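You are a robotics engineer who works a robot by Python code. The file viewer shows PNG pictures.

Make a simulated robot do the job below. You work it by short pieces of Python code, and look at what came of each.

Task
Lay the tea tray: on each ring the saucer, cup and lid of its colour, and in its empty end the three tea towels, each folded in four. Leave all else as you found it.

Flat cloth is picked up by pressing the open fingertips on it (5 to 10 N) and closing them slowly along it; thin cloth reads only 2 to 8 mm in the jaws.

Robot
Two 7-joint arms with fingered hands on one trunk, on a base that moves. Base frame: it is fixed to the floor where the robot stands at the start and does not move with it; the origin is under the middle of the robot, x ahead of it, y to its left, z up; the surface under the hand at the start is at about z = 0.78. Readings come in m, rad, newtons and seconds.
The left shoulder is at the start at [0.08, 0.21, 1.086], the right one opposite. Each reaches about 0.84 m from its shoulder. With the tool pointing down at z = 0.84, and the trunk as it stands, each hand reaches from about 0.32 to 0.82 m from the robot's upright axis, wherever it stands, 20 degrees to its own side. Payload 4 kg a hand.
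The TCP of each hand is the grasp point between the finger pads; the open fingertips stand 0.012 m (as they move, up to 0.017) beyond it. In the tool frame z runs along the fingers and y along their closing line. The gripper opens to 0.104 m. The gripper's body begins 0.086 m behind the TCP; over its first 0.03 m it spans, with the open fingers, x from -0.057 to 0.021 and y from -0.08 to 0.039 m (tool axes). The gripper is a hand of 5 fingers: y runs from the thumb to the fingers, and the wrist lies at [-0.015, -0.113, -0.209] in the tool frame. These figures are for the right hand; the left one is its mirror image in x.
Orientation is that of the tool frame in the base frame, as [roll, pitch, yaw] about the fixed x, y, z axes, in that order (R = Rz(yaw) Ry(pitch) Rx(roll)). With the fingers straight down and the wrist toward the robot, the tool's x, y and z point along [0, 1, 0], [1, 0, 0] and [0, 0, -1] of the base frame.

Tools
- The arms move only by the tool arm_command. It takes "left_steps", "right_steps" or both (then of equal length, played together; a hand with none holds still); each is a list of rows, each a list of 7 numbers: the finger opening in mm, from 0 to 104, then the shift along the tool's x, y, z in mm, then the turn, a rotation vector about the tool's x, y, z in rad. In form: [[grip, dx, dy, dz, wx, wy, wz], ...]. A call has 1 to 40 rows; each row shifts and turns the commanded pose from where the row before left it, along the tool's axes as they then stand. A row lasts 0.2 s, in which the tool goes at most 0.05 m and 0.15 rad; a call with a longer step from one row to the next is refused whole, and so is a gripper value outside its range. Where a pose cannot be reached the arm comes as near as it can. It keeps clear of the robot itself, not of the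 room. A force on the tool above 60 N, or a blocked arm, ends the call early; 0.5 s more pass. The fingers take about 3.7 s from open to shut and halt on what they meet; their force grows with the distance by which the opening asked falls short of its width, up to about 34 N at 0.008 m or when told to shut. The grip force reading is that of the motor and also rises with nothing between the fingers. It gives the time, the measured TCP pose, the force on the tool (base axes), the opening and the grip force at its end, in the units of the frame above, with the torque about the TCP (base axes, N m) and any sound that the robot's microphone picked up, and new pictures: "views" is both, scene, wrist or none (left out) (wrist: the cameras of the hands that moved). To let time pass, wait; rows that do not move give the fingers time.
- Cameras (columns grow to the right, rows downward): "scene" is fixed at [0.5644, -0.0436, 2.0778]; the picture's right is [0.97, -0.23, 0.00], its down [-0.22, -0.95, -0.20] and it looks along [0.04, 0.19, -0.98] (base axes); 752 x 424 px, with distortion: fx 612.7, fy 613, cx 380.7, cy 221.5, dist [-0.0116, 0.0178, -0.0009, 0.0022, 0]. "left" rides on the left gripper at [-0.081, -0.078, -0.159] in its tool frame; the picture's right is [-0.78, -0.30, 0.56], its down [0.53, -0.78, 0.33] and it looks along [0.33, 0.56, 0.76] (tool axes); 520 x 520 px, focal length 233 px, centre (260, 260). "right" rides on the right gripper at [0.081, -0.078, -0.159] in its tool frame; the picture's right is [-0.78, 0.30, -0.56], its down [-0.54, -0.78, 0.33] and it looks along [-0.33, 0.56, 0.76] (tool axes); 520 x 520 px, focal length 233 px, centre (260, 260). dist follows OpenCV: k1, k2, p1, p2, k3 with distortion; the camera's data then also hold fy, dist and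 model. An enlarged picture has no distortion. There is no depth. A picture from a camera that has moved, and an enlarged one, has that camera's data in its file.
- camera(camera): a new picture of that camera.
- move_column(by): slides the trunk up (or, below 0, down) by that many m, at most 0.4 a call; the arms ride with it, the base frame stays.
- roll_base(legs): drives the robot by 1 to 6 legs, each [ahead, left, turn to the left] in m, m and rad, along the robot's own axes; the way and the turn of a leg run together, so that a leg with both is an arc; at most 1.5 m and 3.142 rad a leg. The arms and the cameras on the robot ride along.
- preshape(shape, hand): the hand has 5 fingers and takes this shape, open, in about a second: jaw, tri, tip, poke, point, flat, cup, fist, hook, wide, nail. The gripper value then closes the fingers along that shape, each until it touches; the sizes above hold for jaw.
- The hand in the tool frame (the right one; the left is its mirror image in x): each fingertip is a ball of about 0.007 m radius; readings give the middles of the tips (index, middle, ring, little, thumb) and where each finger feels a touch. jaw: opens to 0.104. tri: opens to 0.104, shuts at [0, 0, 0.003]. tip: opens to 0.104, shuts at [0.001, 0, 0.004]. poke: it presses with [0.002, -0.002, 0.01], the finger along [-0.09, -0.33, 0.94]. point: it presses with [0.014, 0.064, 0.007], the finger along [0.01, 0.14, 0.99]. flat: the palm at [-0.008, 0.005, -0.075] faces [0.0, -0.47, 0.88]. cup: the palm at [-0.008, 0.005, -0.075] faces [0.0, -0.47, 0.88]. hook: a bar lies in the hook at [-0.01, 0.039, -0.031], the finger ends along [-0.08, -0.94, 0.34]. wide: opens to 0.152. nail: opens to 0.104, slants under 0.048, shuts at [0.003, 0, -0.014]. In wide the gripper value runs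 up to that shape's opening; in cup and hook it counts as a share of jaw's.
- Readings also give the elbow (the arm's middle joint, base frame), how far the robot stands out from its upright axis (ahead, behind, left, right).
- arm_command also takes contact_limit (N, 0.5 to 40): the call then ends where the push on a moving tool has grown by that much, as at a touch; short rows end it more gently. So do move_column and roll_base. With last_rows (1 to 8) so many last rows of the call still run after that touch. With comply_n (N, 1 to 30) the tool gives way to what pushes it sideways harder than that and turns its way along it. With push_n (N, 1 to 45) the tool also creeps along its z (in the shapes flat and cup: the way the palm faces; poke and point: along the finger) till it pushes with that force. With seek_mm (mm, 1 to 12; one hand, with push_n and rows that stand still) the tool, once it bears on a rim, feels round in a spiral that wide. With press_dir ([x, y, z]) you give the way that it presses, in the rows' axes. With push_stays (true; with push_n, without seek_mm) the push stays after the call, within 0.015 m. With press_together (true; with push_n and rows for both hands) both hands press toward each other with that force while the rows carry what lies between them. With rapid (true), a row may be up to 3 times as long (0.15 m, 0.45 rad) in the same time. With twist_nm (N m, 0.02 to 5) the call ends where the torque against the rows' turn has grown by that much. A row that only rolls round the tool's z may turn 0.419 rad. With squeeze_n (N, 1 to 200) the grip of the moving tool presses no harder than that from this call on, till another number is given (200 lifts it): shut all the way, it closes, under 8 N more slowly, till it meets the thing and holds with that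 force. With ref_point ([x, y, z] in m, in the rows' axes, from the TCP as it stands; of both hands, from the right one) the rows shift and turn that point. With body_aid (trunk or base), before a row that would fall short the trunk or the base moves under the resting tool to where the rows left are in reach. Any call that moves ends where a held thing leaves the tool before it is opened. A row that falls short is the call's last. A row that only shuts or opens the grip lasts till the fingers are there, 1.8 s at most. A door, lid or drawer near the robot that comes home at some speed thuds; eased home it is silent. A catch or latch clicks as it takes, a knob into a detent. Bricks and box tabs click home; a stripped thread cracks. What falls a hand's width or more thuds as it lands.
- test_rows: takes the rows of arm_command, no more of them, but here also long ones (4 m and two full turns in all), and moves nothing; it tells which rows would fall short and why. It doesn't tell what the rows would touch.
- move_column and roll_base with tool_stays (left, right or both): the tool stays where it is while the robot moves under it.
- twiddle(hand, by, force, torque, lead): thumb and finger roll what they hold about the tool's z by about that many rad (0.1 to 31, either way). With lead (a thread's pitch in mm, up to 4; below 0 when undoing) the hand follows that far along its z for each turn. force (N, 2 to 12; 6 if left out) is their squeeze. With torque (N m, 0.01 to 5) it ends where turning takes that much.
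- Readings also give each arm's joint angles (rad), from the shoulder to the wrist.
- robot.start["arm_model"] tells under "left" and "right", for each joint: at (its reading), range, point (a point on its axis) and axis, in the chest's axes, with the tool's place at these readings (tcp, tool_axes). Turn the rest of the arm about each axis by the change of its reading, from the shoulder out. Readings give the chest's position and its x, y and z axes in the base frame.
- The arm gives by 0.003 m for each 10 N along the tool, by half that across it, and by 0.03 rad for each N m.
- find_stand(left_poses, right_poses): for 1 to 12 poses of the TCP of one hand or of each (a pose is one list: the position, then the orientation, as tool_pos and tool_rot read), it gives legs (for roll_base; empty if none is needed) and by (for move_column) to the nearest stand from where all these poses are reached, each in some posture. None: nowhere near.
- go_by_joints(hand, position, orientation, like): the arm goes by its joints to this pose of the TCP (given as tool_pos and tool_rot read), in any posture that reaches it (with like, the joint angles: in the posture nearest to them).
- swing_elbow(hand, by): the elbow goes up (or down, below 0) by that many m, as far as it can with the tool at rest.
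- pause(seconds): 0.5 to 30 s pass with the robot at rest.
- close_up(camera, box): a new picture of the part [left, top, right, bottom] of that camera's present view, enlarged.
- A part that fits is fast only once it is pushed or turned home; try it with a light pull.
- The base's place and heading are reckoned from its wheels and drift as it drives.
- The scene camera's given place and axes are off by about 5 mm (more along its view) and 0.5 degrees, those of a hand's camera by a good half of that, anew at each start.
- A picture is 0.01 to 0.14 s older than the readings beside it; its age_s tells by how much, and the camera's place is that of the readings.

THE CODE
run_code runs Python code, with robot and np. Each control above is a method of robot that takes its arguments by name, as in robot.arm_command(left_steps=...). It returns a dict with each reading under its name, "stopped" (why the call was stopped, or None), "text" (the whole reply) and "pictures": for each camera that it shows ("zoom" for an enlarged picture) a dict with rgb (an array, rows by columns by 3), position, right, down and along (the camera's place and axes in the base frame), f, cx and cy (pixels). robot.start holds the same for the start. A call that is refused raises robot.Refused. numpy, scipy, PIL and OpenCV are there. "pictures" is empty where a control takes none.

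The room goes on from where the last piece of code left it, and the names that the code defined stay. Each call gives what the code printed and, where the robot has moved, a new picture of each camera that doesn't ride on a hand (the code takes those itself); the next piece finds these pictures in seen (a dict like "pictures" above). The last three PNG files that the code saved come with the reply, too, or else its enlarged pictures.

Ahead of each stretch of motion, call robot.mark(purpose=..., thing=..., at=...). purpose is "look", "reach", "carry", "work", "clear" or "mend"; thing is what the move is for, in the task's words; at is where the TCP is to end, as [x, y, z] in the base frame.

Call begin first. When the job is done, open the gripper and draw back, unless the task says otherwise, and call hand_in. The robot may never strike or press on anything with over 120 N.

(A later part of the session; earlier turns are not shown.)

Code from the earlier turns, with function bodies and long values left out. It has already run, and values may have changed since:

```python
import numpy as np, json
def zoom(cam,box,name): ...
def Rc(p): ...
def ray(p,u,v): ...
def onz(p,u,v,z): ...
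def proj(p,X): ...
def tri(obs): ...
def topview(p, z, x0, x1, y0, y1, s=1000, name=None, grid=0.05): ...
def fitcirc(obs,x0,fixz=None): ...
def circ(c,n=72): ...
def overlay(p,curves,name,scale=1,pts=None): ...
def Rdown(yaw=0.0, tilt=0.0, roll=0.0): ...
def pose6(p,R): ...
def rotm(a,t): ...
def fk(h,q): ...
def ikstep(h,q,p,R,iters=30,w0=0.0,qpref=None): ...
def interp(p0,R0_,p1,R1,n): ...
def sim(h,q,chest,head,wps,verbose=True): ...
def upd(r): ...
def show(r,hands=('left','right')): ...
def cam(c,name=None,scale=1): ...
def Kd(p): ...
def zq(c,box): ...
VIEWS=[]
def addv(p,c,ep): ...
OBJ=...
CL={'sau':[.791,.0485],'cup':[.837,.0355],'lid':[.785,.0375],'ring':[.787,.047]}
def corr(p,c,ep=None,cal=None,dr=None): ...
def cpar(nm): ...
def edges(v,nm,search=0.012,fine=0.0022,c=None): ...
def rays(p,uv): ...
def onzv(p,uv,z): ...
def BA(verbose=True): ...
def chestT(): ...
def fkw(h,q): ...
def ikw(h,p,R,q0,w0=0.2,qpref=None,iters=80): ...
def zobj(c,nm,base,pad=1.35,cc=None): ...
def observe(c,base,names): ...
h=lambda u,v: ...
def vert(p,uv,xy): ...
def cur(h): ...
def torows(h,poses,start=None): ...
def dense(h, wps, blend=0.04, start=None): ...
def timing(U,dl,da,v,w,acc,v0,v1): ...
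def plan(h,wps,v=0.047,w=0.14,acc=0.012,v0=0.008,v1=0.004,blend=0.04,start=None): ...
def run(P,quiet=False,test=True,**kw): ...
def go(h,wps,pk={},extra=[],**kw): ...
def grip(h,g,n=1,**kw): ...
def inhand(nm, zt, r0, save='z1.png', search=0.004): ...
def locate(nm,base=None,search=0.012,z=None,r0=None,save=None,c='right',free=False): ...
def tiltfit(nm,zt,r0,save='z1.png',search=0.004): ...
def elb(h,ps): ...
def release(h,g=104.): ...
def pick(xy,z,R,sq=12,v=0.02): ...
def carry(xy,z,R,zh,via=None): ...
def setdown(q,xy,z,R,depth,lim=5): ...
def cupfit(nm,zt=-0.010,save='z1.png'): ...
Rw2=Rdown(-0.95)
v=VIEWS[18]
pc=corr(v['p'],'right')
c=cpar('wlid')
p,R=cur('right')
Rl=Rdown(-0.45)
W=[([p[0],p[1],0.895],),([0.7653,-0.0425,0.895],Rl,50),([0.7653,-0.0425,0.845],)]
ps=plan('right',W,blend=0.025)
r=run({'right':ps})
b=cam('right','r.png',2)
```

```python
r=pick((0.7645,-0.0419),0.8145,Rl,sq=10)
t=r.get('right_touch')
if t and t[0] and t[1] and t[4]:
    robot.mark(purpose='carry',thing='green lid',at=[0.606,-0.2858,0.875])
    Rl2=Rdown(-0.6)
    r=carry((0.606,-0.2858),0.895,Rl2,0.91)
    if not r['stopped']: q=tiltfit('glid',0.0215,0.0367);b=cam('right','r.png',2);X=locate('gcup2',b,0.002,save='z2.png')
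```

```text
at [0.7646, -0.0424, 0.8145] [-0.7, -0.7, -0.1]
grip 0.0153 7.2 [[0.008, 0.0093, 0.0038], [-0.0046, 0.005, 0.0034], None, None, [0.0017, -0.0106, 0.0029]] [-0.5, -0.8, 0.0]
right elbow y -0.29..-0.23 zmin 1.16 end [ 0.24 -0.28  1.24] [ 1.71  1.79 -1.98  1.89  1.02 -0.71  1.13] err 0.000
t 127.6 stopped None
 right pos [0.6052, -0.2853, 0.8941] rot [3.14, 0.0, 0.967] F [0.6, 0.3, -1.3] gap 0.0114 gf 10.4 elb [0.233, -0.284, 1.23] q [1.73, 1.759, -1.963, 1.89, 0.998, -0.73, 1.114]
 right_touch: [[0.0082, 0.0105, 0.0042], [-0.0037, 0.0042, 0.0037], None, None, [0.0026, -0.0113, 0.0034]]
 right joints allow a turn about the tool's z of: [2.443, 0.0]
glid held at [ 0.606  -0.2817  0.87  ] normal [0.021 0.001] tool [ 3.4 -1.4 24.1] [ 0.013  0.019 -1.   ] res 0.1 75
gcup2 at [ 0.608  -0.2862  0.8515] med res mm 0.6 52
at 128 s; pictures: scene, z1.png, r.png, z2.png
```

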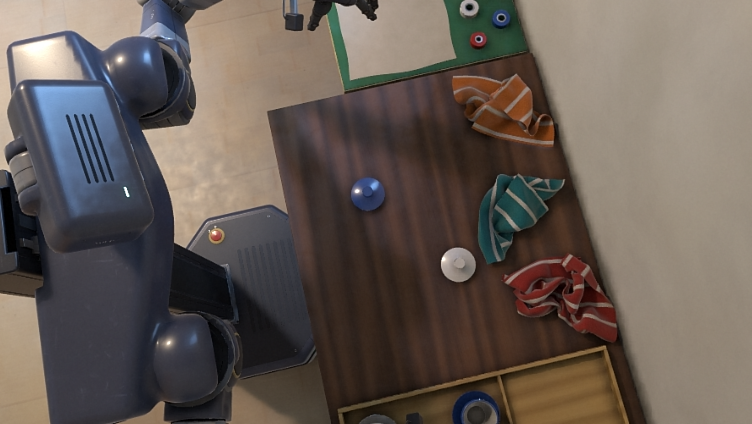

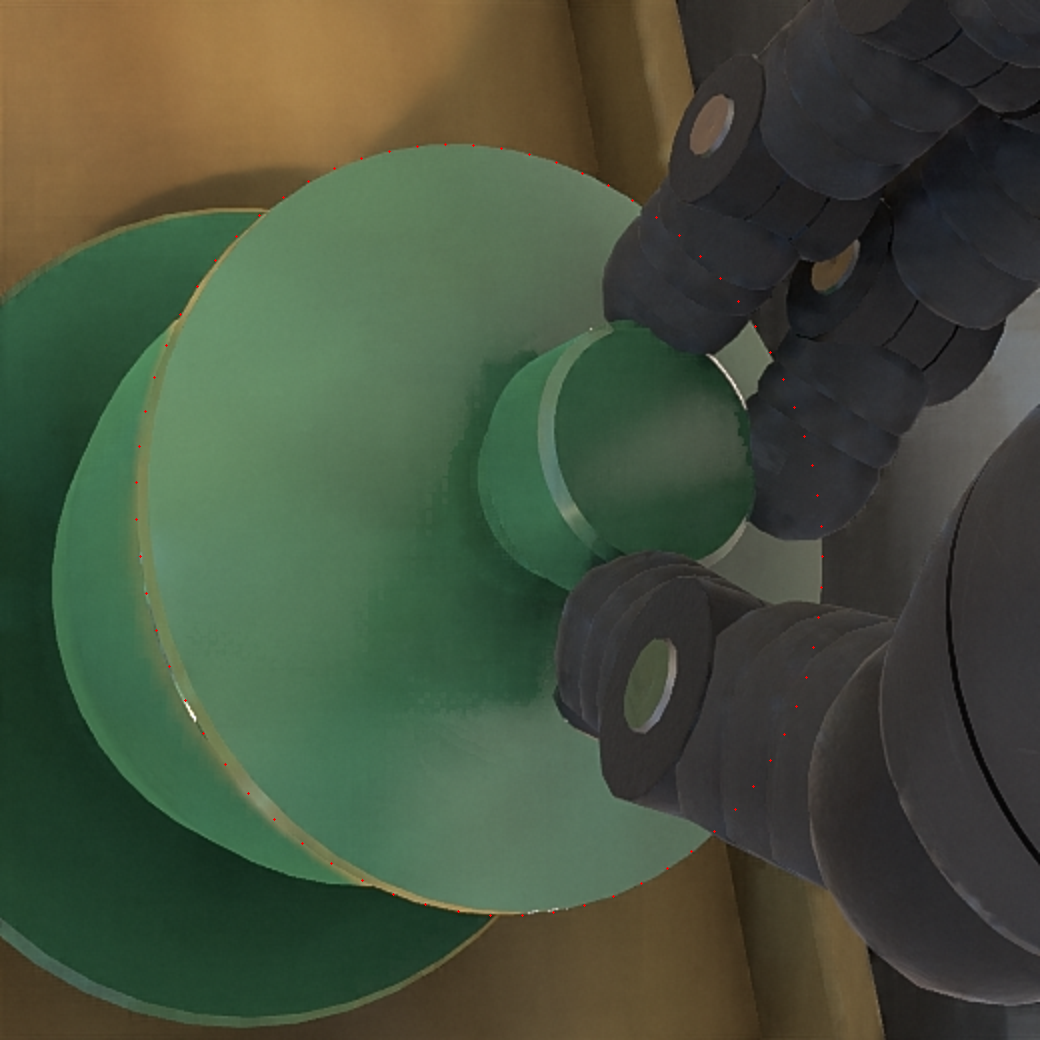

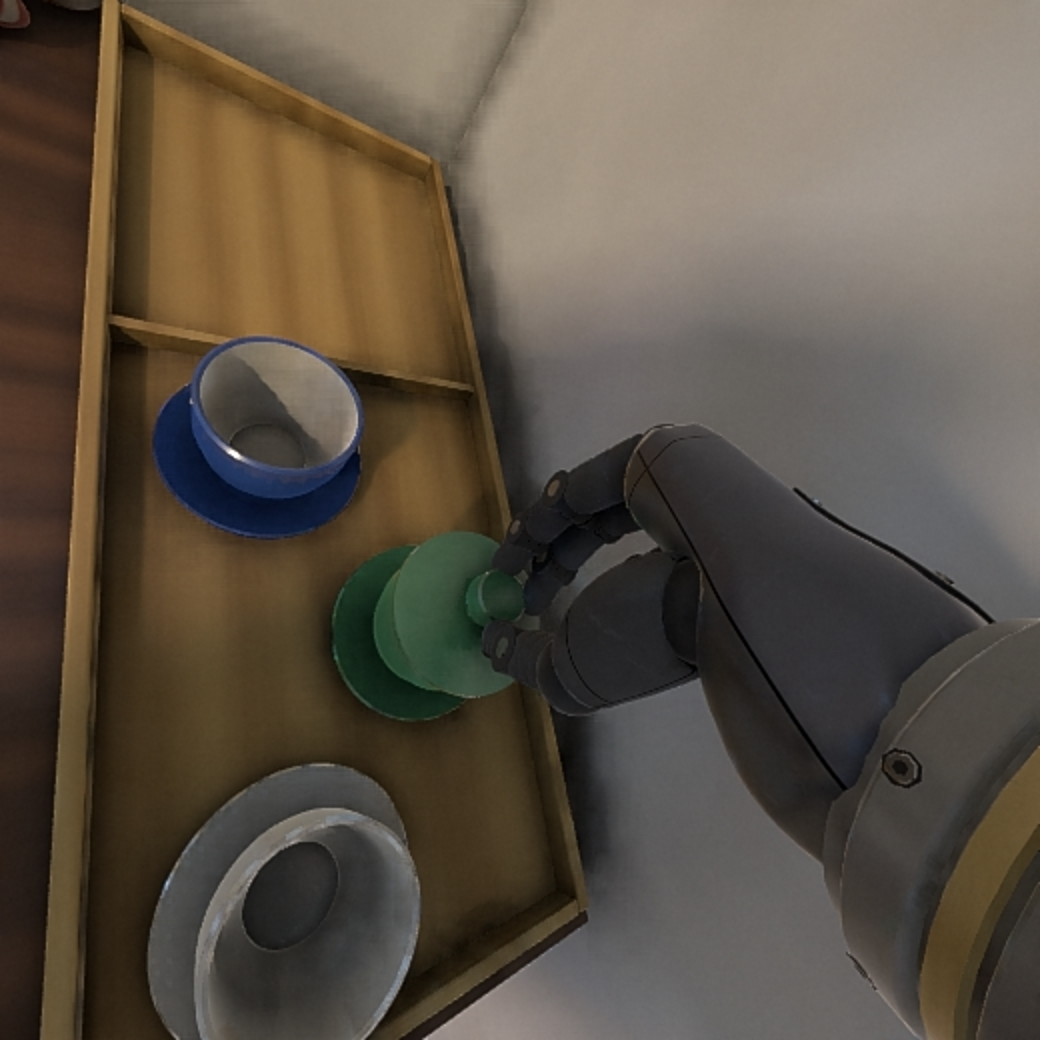

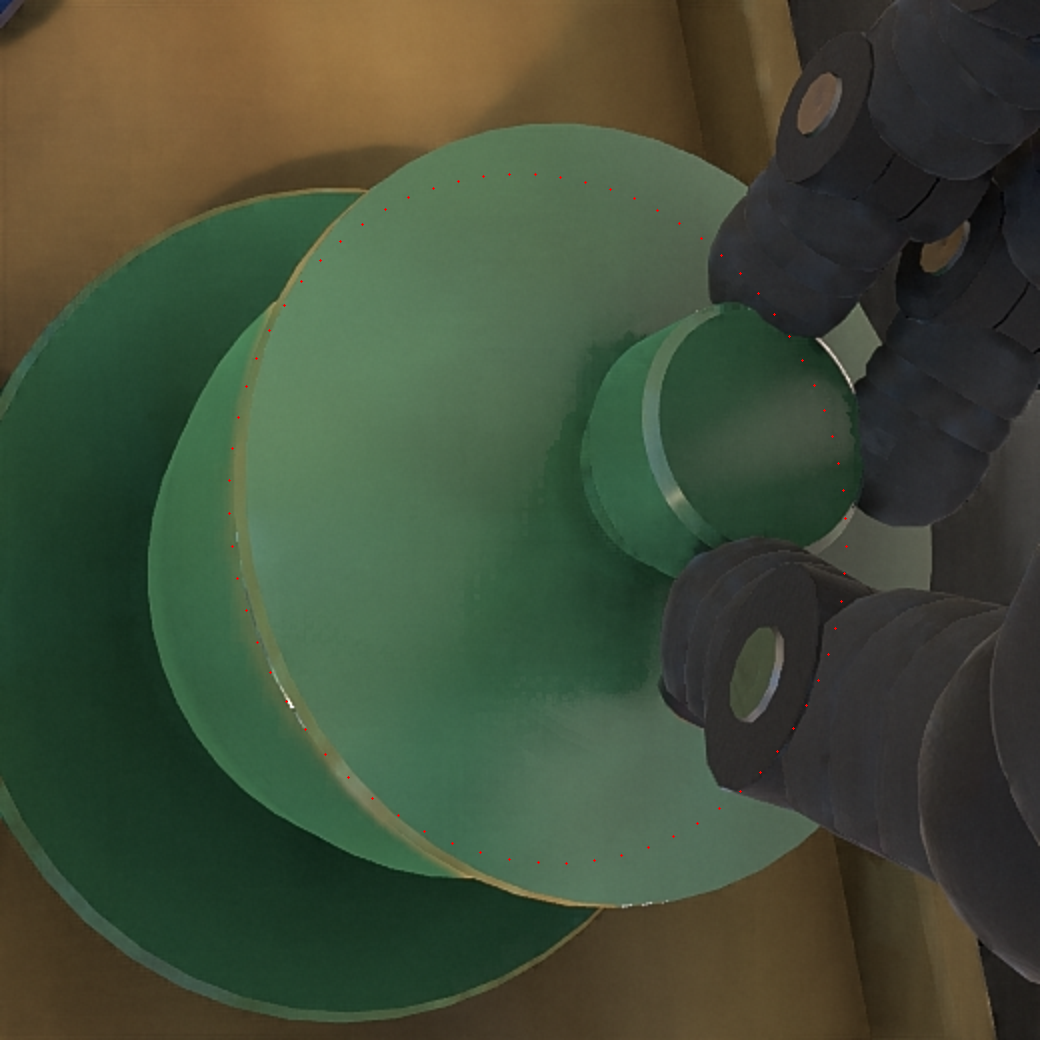

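```python
q=tiltfit('glid',0.0225,0.0367,save=None)
q_=np.array([q[0],q[1]+0.0005,q[2],0,0])
r=setdown(q_,(0.6063,-0.2857),0.872,Rl2,0.0)
q=tiltfit('glid',0.0225,0.0367)
```

```text
glid held at [ 0.606  -0.2817  0.87  ] normal [0.019 0.003] tool [ 3.4 -1.4 24.1] [ 0.013  0.016 -1.   ] res 0.14 80
t 129.6 stopped stopped in row 6 (right hand): the force on the tool changed by as much as was asked; the commanded pose now lies on the row's line, as far along as the tool got
 right pos [0.6062, -0.2891, 0.8766] rot [3.14, 0.0, 0.976] F [0.9, -0.1, -0.5] gap 0.0111 gf 10.0 elb [0.234, -0.287, 1.214] q [1.724, 1.703, -1.99, 1.861, 0.946, -0.714, 1.107]
 right_touch: [[0.0076, 0.0099, 0.0038], [-0.0035, 0.0043, 0.0043], None, None, [0.0016, -0.0106, 0.0025]]
 right joints allow a turn about the tool's z of: [2.443, -0.175]
 stopped in row 6 (right hand): the force on the tool changed by as much as was asked; the commanded pose now lies on the row's line, as far along as the tool got
glid held at [ 0.6077 -0.2859  0.8531] normal [0.029 0.068] tool [ 3.5 -0.6 23.5] [ 0.073 -0.013 -1.   ] res 0.22 75
at 130 s; pictures: scene, z1.png
```

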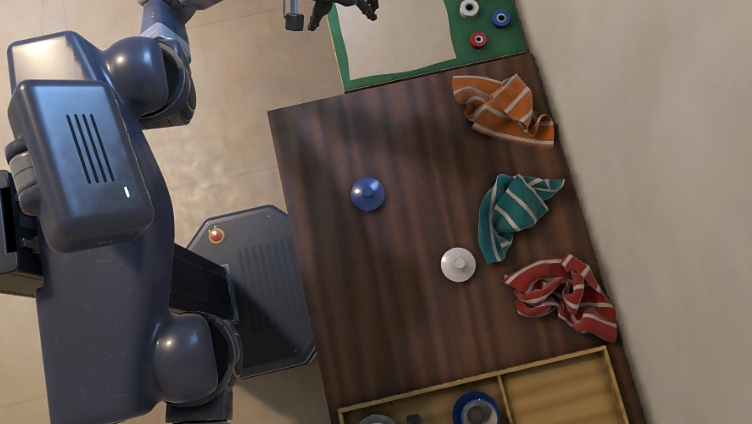

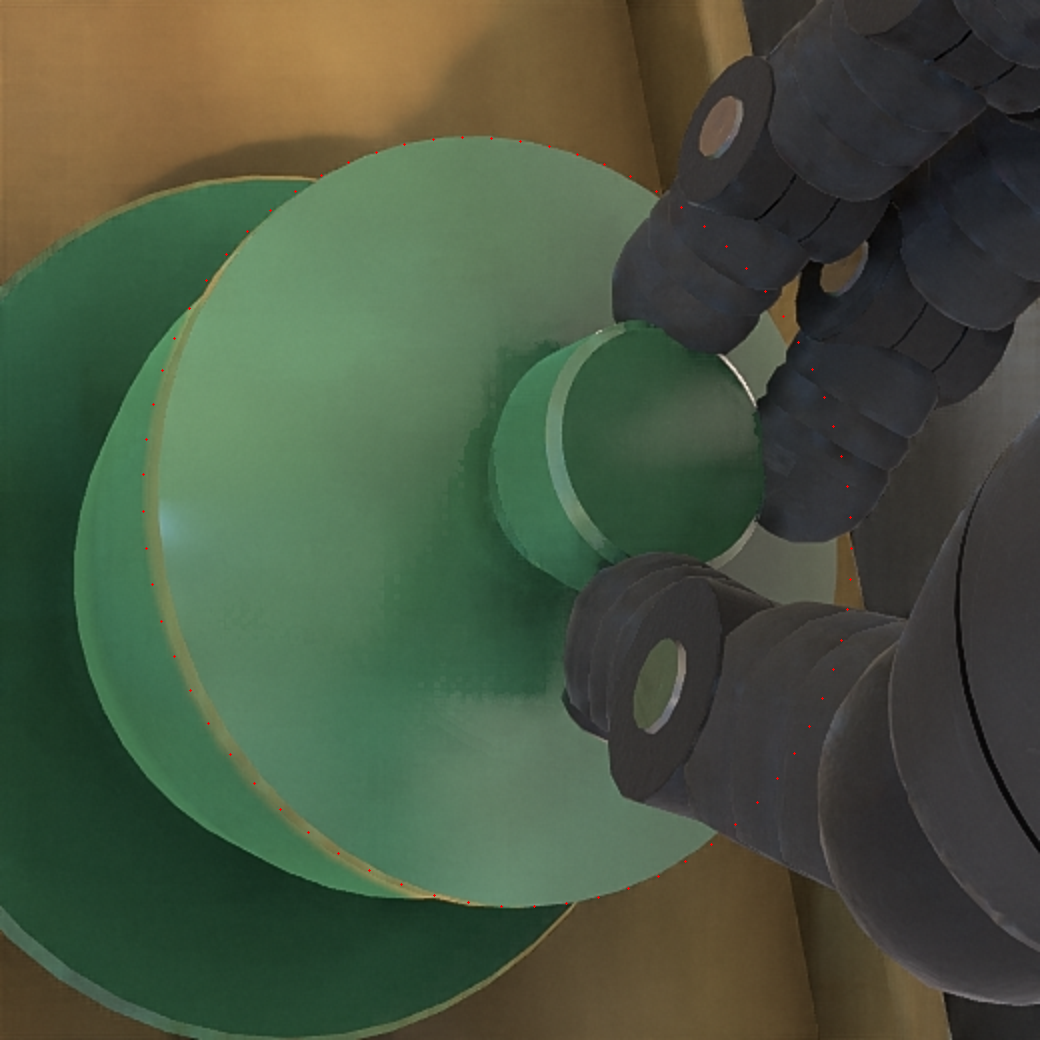

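```python
OBJ['bcup2'][:2]=[0.7096,-0.2148];b=cam('right');locate('bcup2',b,0.002,r0=0.0319,z=0.8511);locate('wcup2',b,0.002)
robot.mark(purpose='clear',thing='green lid',at=[0.606,-0.289,0.91])
release('right',48)
robot.mark(purpose='reach',thing='white lid',at=[0.7511,0.0882,0.8145])
p,R=cur('right');Rl=Rdown(-0.45)
W=[([p[0],p[1],0.915],),([0.7511,0.0882,0.9],Rl,44),([0.7511,0.0882,0.84],)]
ps=plan('right',W,blend=0.02);elb('right',ps)
r=run({'right':ps})
b=cam('right','r.png',2);X=locate('wlid',b,0.003);Rwl=b
zoom('scene',[330,380,520,424],'z1.png');
```

```text
bcup2 at [ 0.7103 -0.2156  0.8511] med res mm 0.11 85
wcup2 at [ 0.507  -0.2147  0.8515] med res mm 0.1 38
opened 0.0477 None None
right elbow y -0.29..-0.15 zmin 1.15 end [ 0.56 -0.15  1.15] [ 0.46  1.48 -1.91  1.62  0.8  -1.35  1.83] err 0.000
t 134.9 stopped None
 right pos [0.7521, 0.0882, 0.8411] rot [3.14, 0.0, 1.117] F [0.7, 0.6, 0.4] gap 0.0444 gf 0.0 elb [0.555, -0.148, 1.146] q [0.473, 1.484, -1.906, 1.63, 0.792, -1.356, 1.836]
 right joints allow a turn about the tool's z of: [1.92, -1.047]
wlid at [0.7503 0.0893 0.7929] med res mm 0.12 83
z1.png {'position': [0.5644, -0.0436, 2.0778], 'right': [0.9741, -0.2263, 0.0], 'down': [-0.2218, -0.9547, -0.1986], 'along': [0.0449, 0.1935, -0.9801], 'f': 2422.3, 'cx': 201.4, 'cy': -463.4, 'age_s': 0.113} (421, 752, 3)
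at 135 s; pictures: scene, r.png, z1.png
```

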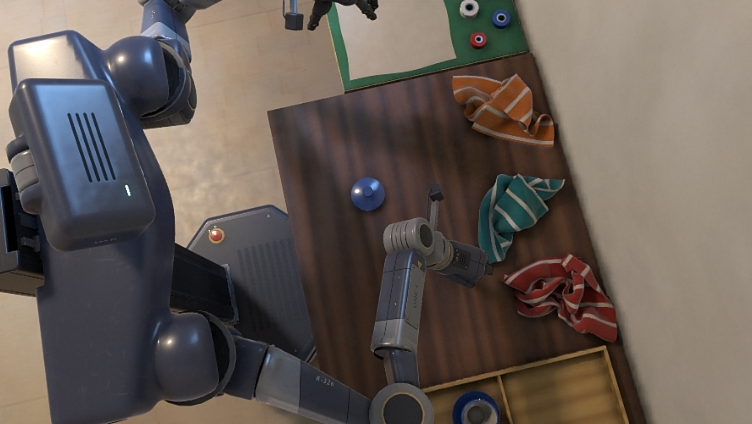

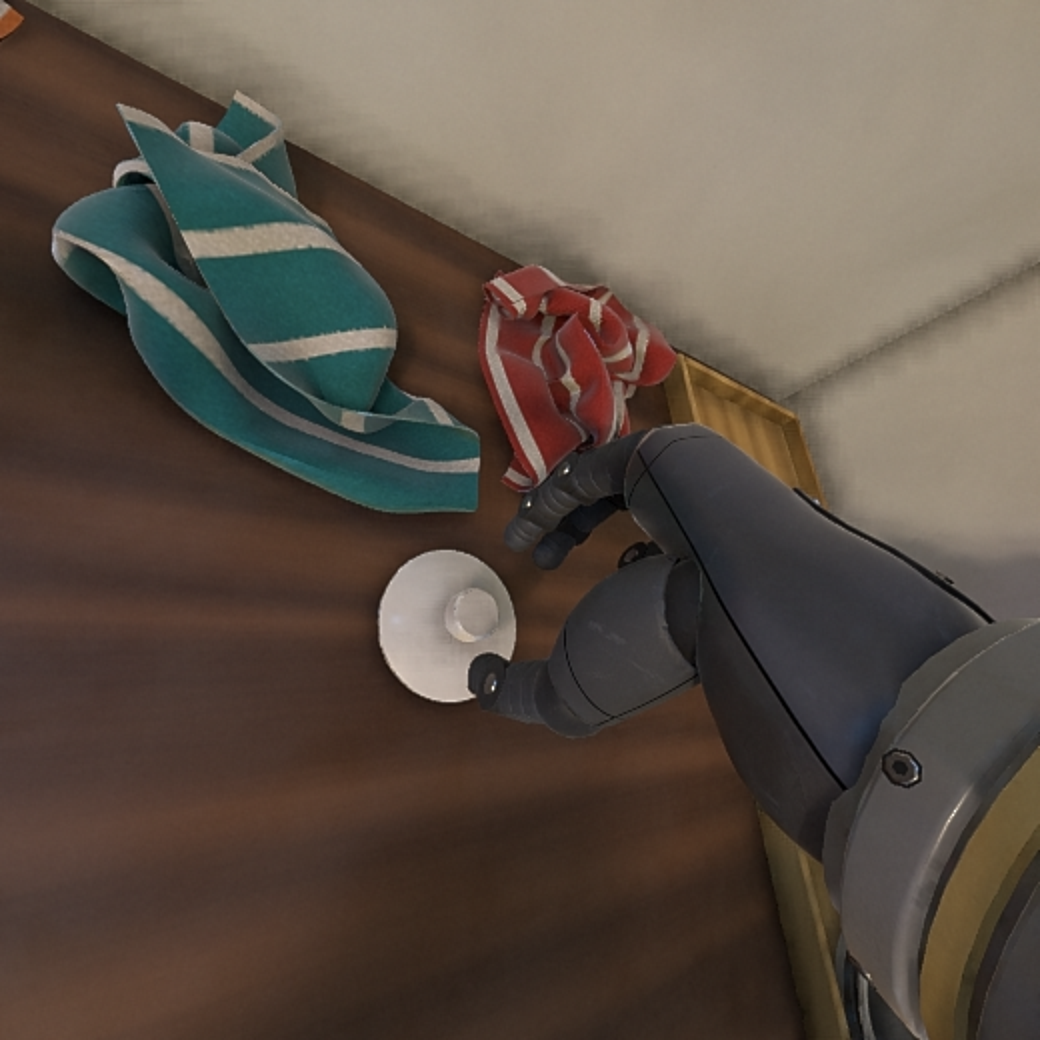

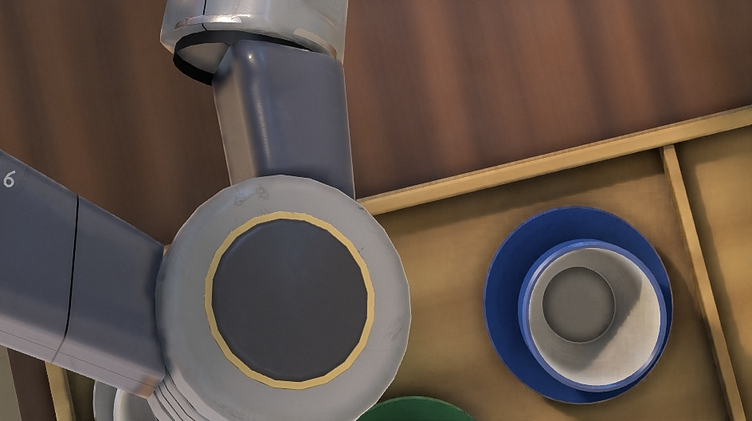

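```python
r=pick((0.7507,0.0902),0.8145,Rl,sq=10)
t=r.get('right_touch')
if t and t[0] and t[1] and t[4]:
    robot.mark(purpose='carry',thing='white lid',at=[0.5065,-0.2146,0.876])
    Rl2=Rdown(-1.05);p,_=cur('right')
    W=[([p[0],p[1],0.87],),([0.515,-0.2,0.903],Rl2),([0.5065,-0.2146,0.895],)]
    ps=plan('right',W,v=0.042,acc=0.007,v0=0.004,blend=0.035);elb('right',ps);r=run({'right':ps})
    if not r['stopped']: q=tiltfit('wlid',0.0225,0.0367);b=cam('right','r.png',2)
```

```text
at [0.7509, 0.0901, 0.8147] [0.2, 1.4, 0.5]
grip 0.0156 7.4 [[0.007, 0.0095, 0.0033], [-0.0065, 0.0072, 0.0033], None, None, [0.0003, -0.0126, 0.0031]] [-0.3, 1.4, 0.6]
right elbow y -0.29..-0.14 zmin 1.14 end [ 0.22 -0.28  1.24] [ 1.79  1.8  -2.03  2.34  0.72 -1.2   1.89] err 0.000
t 142.1 stopped None
 right pos [0.5072, -0.2171, 0.8929] rot [-3.138, 0.0, 0.522] F [0.0, -0.2, 0.6] gap 0.0156 gf 6.6 elb [0.212, -0.277, 1.235] q [1.805, 1.775, -2.023, 2.325, 0.709, -1.197, 1.861]
 right_touch: [[0.0071, 0.0075, 0.0038], [-0.0063, 0.0069, 0.0044], None, None, [-0.0006, -0.0129, 0.003]]
 right joints allow a turn about the tool's z of: [1.396, 0.0]
wlid held at [ 0.5045 -0.2163  0.8689] normal [0.015 0.008] tool [-2.  -1.9 24. ] [ 0.017 -0.003 -1.   ] res 0.06 70
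at 142 s; pictures: scene, z1.png, r.png
```

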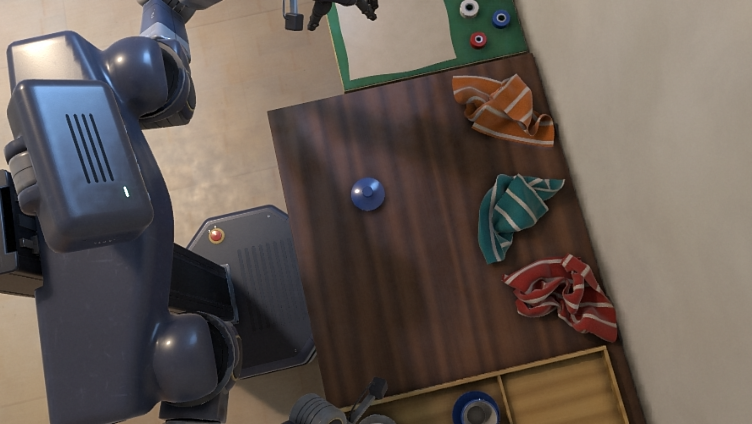

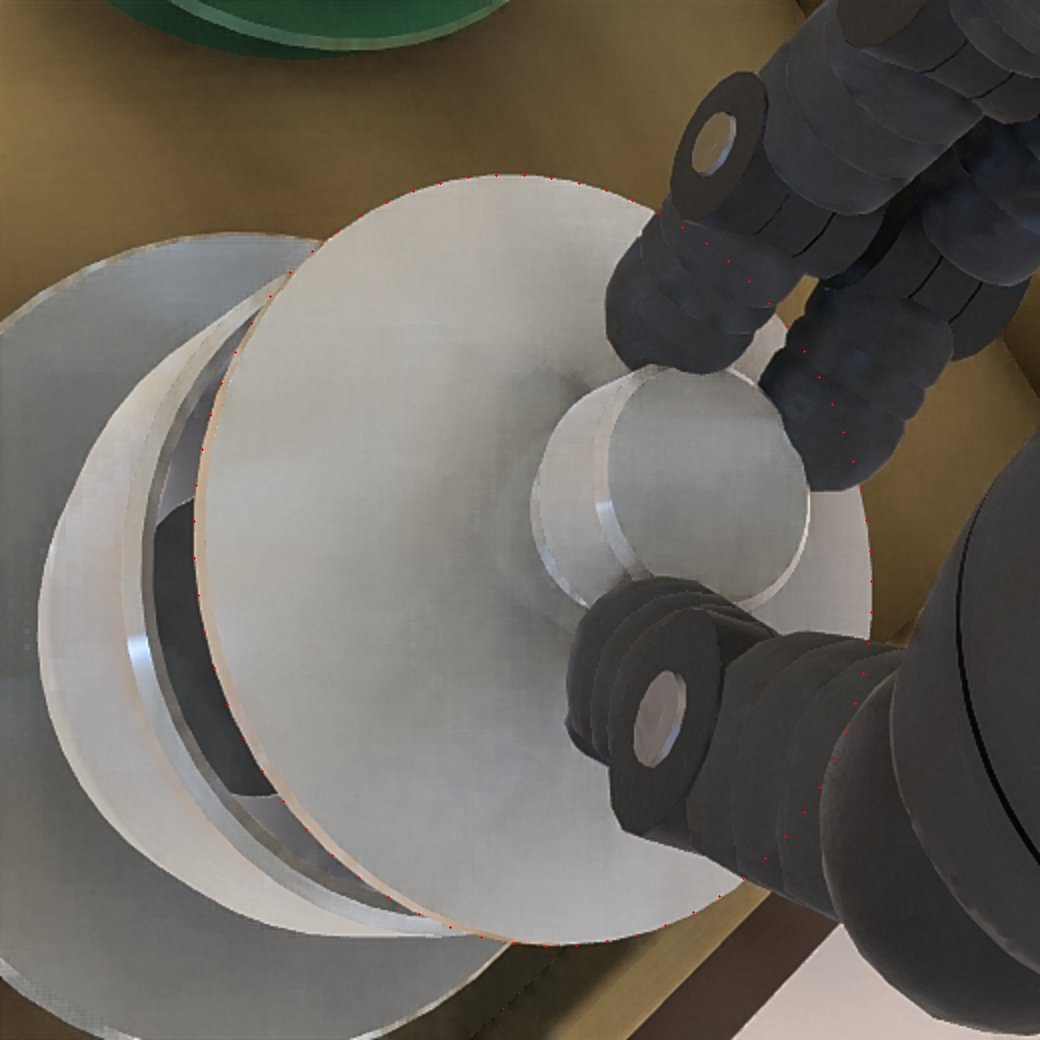

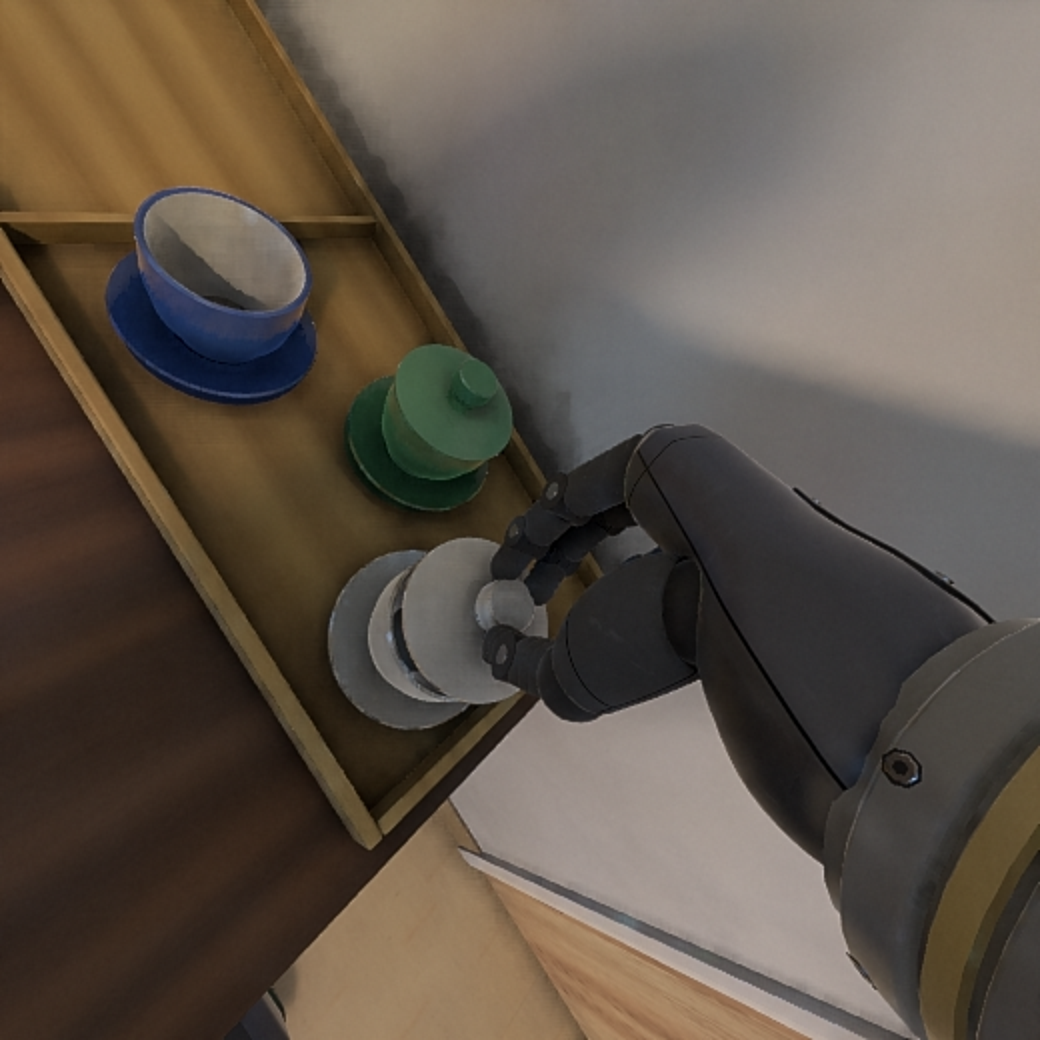

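```python
CL['lid2']=[0.8545,0.0367];OBJ['glid2']=[0.6065,-0.286,'lid2'];b=cam('right');locate('glid2',b,0.003,free=True,save='z2.png')
r=setdown(np.array([0.5048,-0.2155,0.87,0,0]),(0.5065,-0.2145),0.872,Rl2,0.0)
q=tiltfit('wlid',0.0225,0.0367)
```

```text
glid2 at [ 0.6066 -0.2859  0.8525] med res mm 0.06 89
t 143.9 stopped stopped in row 5 (right hand): the force on the tool changed by as much as was asked; the commanded pose now lies on the row's line, as far along as the tool got
 right pos [0.5096, -0.215, 0.8763] rot [3.14, -0.002, 0.524] F [0.6, 0.6, 2.0] gap 0.0138 gf 8.5 elb [0.23, -0.282, 1.234] q [1.747, 1.765, -2.115, 2.304, 0.63, -1.18, 1.946]
 right_touch: [[0.0066, 0.0076, 0.0039], [-0.0059, 0.0072, 0.0038], None, None, [-0.0004, -0.0129, 0.0033]]
 right joints allow a turn about the tool's z of: [1.396, 0.0]
 stopped in row 5 (right hand): the force on the tool changed by as much as was asked; the commanded pose now lies on the row's line, as far along as the tool got
wlid held at [ 0.507  -0.2146  0.853 ] normal [ 0.004 -0.006] tool [-2.1 -1.7 23.3] [ 0.003  0.008 -1.   ] res 0.11 67
at 144 s; pictures: scene, z2.png, z1.png
```

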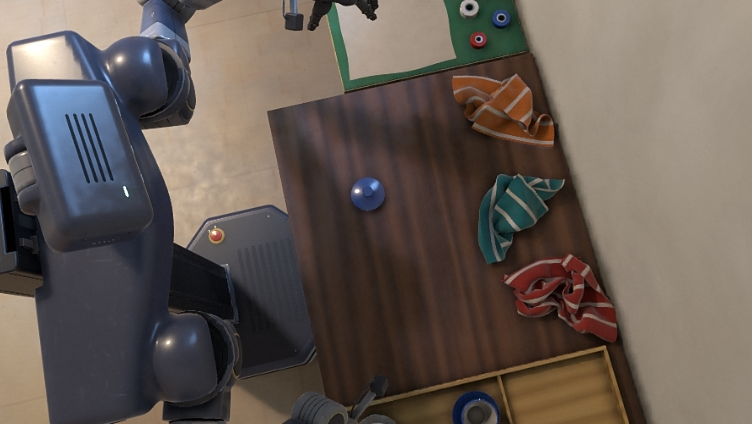

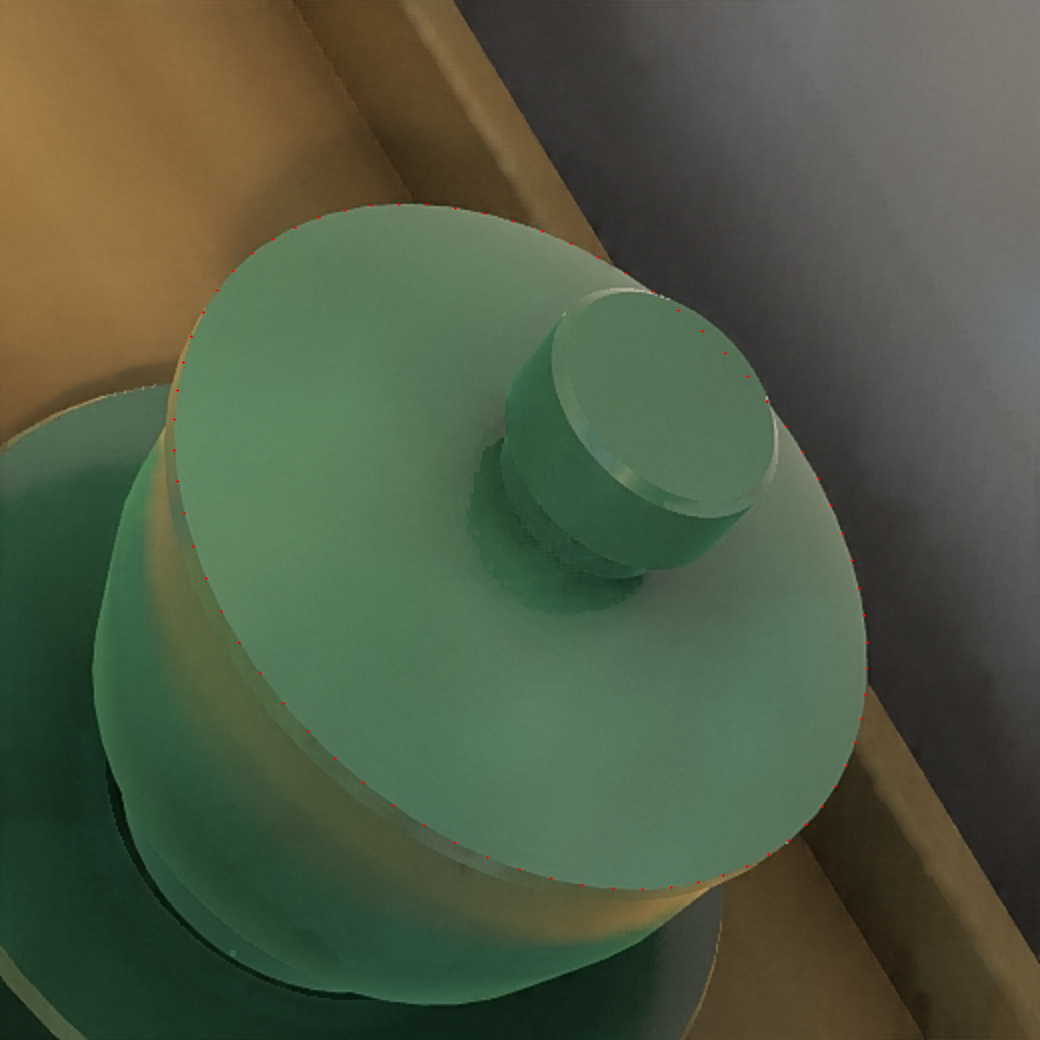

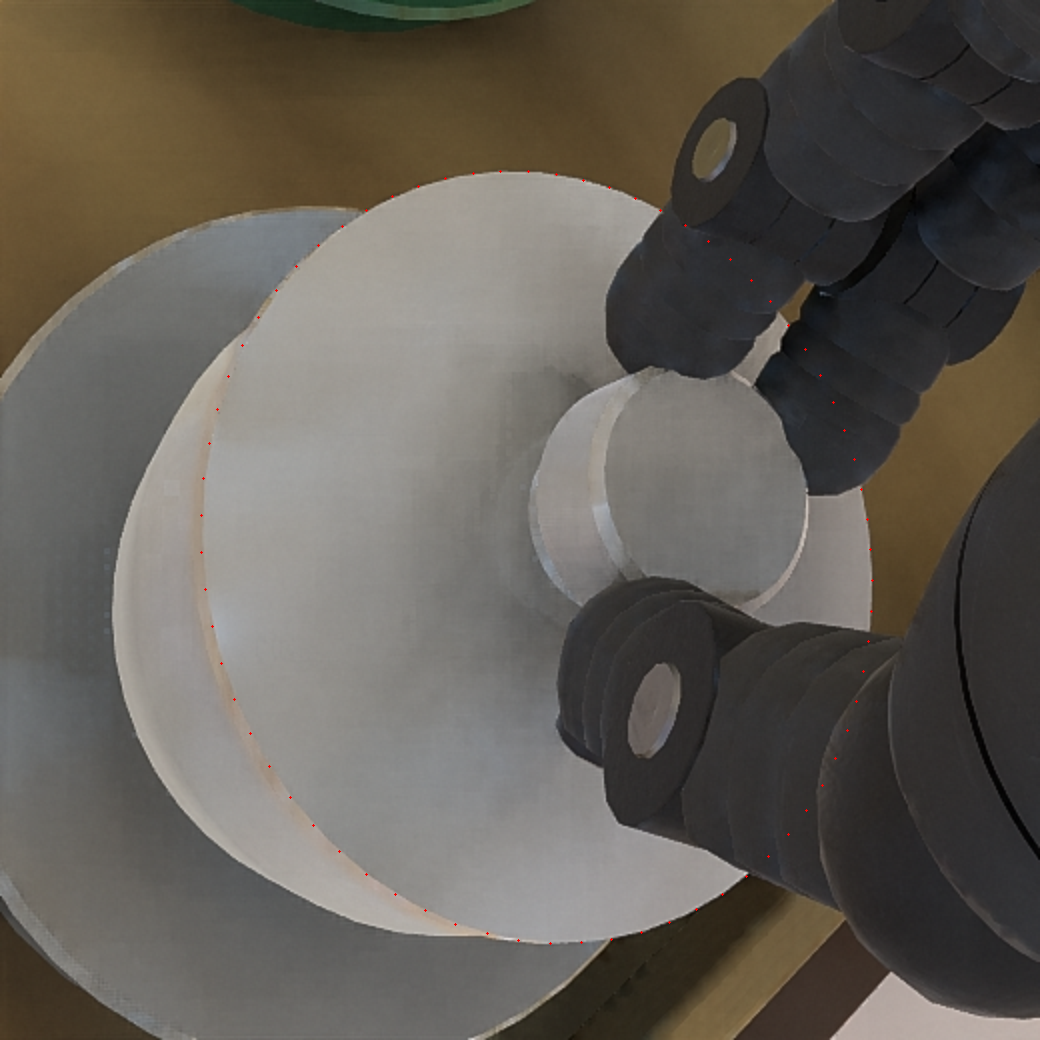

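```python
robot.mark(purpose='clear',thing='white lid',at=[0.5096,-0.215,0.905])
release('right',46)
robot.mark(purpose='reach',thing='blue lid',at=[0.5997,0.281,0.8145])
p,R=cur('right');Rl=Rdown(0.2)
W=[([p[0]+0.002,p[1],0.908],),([0.60,0.0,0.9],Rdown(-0.45)),([0.5997,0.281,0.88],Rl,44),([0.5997,0.281,0.84],)]
ps=plan('right',W,blend=0.02);elb('right',ps)
r=run({'right':ps})
b=cam('right','r.png',2);X=locate('blid',b,0.003)
```

```text
opened 0.0456 None None
right elbow y -0.29..-0.02 zmin 1.14 end [ 0.59 -0.02  1.14] [ 0.03  1.45 -1.93  1.84  0.7  -1.38  1.84] err 0.000
t 149.8 stopped None
 right pos [0.5999, 0.2811, 0.8407] rot [3.136, 0.002, 1.77] F [-1.2, -0.2, -0.3] gap 0.0438 gf 0.0 elb [0.592, -0.029, 1.125] q [0.051, 1.41, -1.904, 1.854, 0.656, -1.419, 1.813]
 right joints allow a turn about the tool's z of: [1.571, -1.047]
blid at [0.5993 0.2809 0.7929] med res mm 0.25 86
at 150 s; pictures: scene, r.png
```

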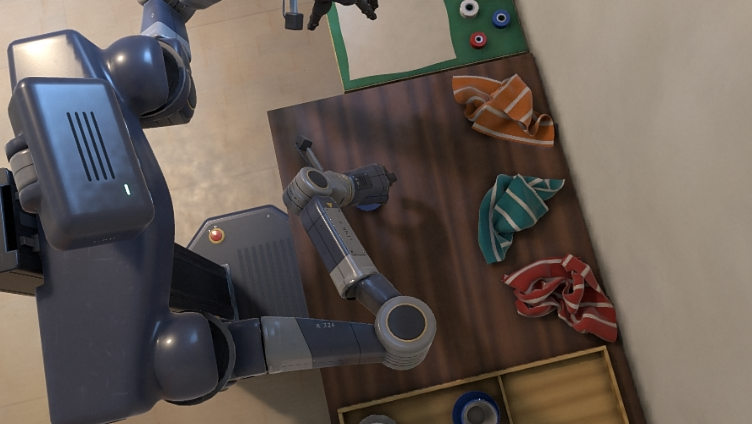

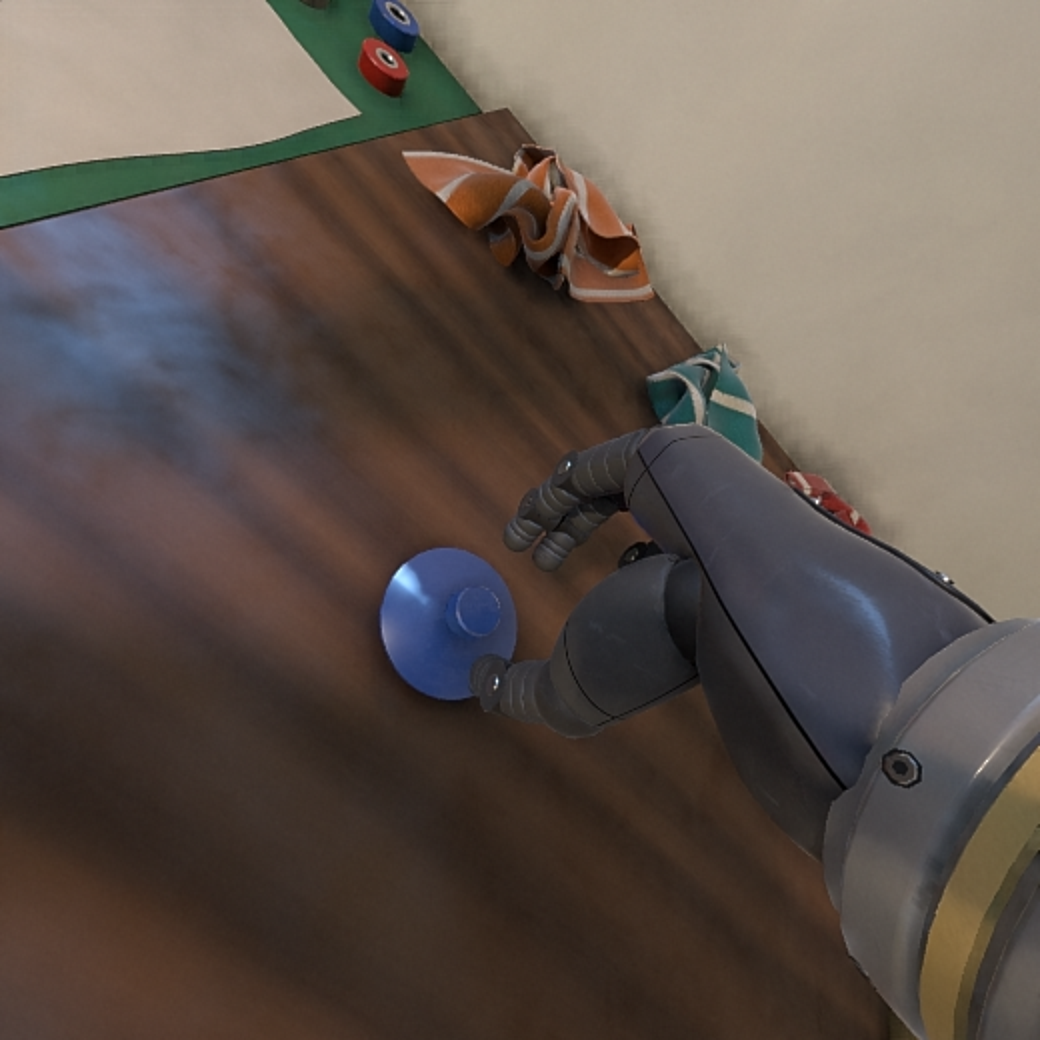

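```python
r=pick((0.5993,0.2816),0.8145,Rl,sq=10)
t=r.get('right_touch')
if t and t[0] and t[1] and t[4]:
    robot.mark(purpose='carry',thing='blue lid',at=[0.71,-0.2154,0.876])
    Rl2=Rdown(-0.5);p,_=cur('right')
    W=[([p[0],p[1],0.87],),([0.707,-0.2,0.903],Rl2),([0.71,-0.2154,0.895],)]
    ps=plan('right',W,v=0.042,acc=0.007,v0=0.004,blend=0.035);elb('right',ps);r=run({'right':ps})
    if not r['stopped']: q=tiltfit('blid',0.0225,0.0367);b=cam('right','r.png',2)
```

```text
at [0.599, 0.2812, 0.8145] [-0.2, 0.9, 0.2]
grip 0.0153 6.9 [[0.0071, 0.0115, 0.0043], [-0.004, 0.0099, 0.0038], None, None, [-0.0007, -0.01, 0.0035]] [0.3, 0.9, 1.0]
right elbow y -0.29..-0.03 zmin 1.12 end [ 0.35 -0.29  1.22] [ 1.33  1.73 -1.95  1.73  1.02 -0.83  1.22] err 0.000
t 157.6 stopped None
 right pos [0.7114, -0.2151, 0.8945] rot [3.14, 0.002, 1.07] F [0.2, 0.6, -0.6] gap 0.0129 gf 7.3 elb [0.3501, -0.287, 1.222] q [1.328, 1.737, -1.95, 1.73, 1.019, -0.831, 1.225]
 right_touch: [[0.0082, 0.012, 0.0041], [-0.0048, 0.009, 0.005], None, None, [0.0001, -0.0089, 0.0024]]
 right joints allow a turn about the tool's z of: [2.618, -0.349]
blid held at [ 0.7124 -0.2159  0.8701] normal [0.025 0.046] tool [-0.2  1.2 24.4] [ 0.051  0.001 -1.   ] res 0.09 79
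at 158 s; pictures: scene, z1.png, r.png
```

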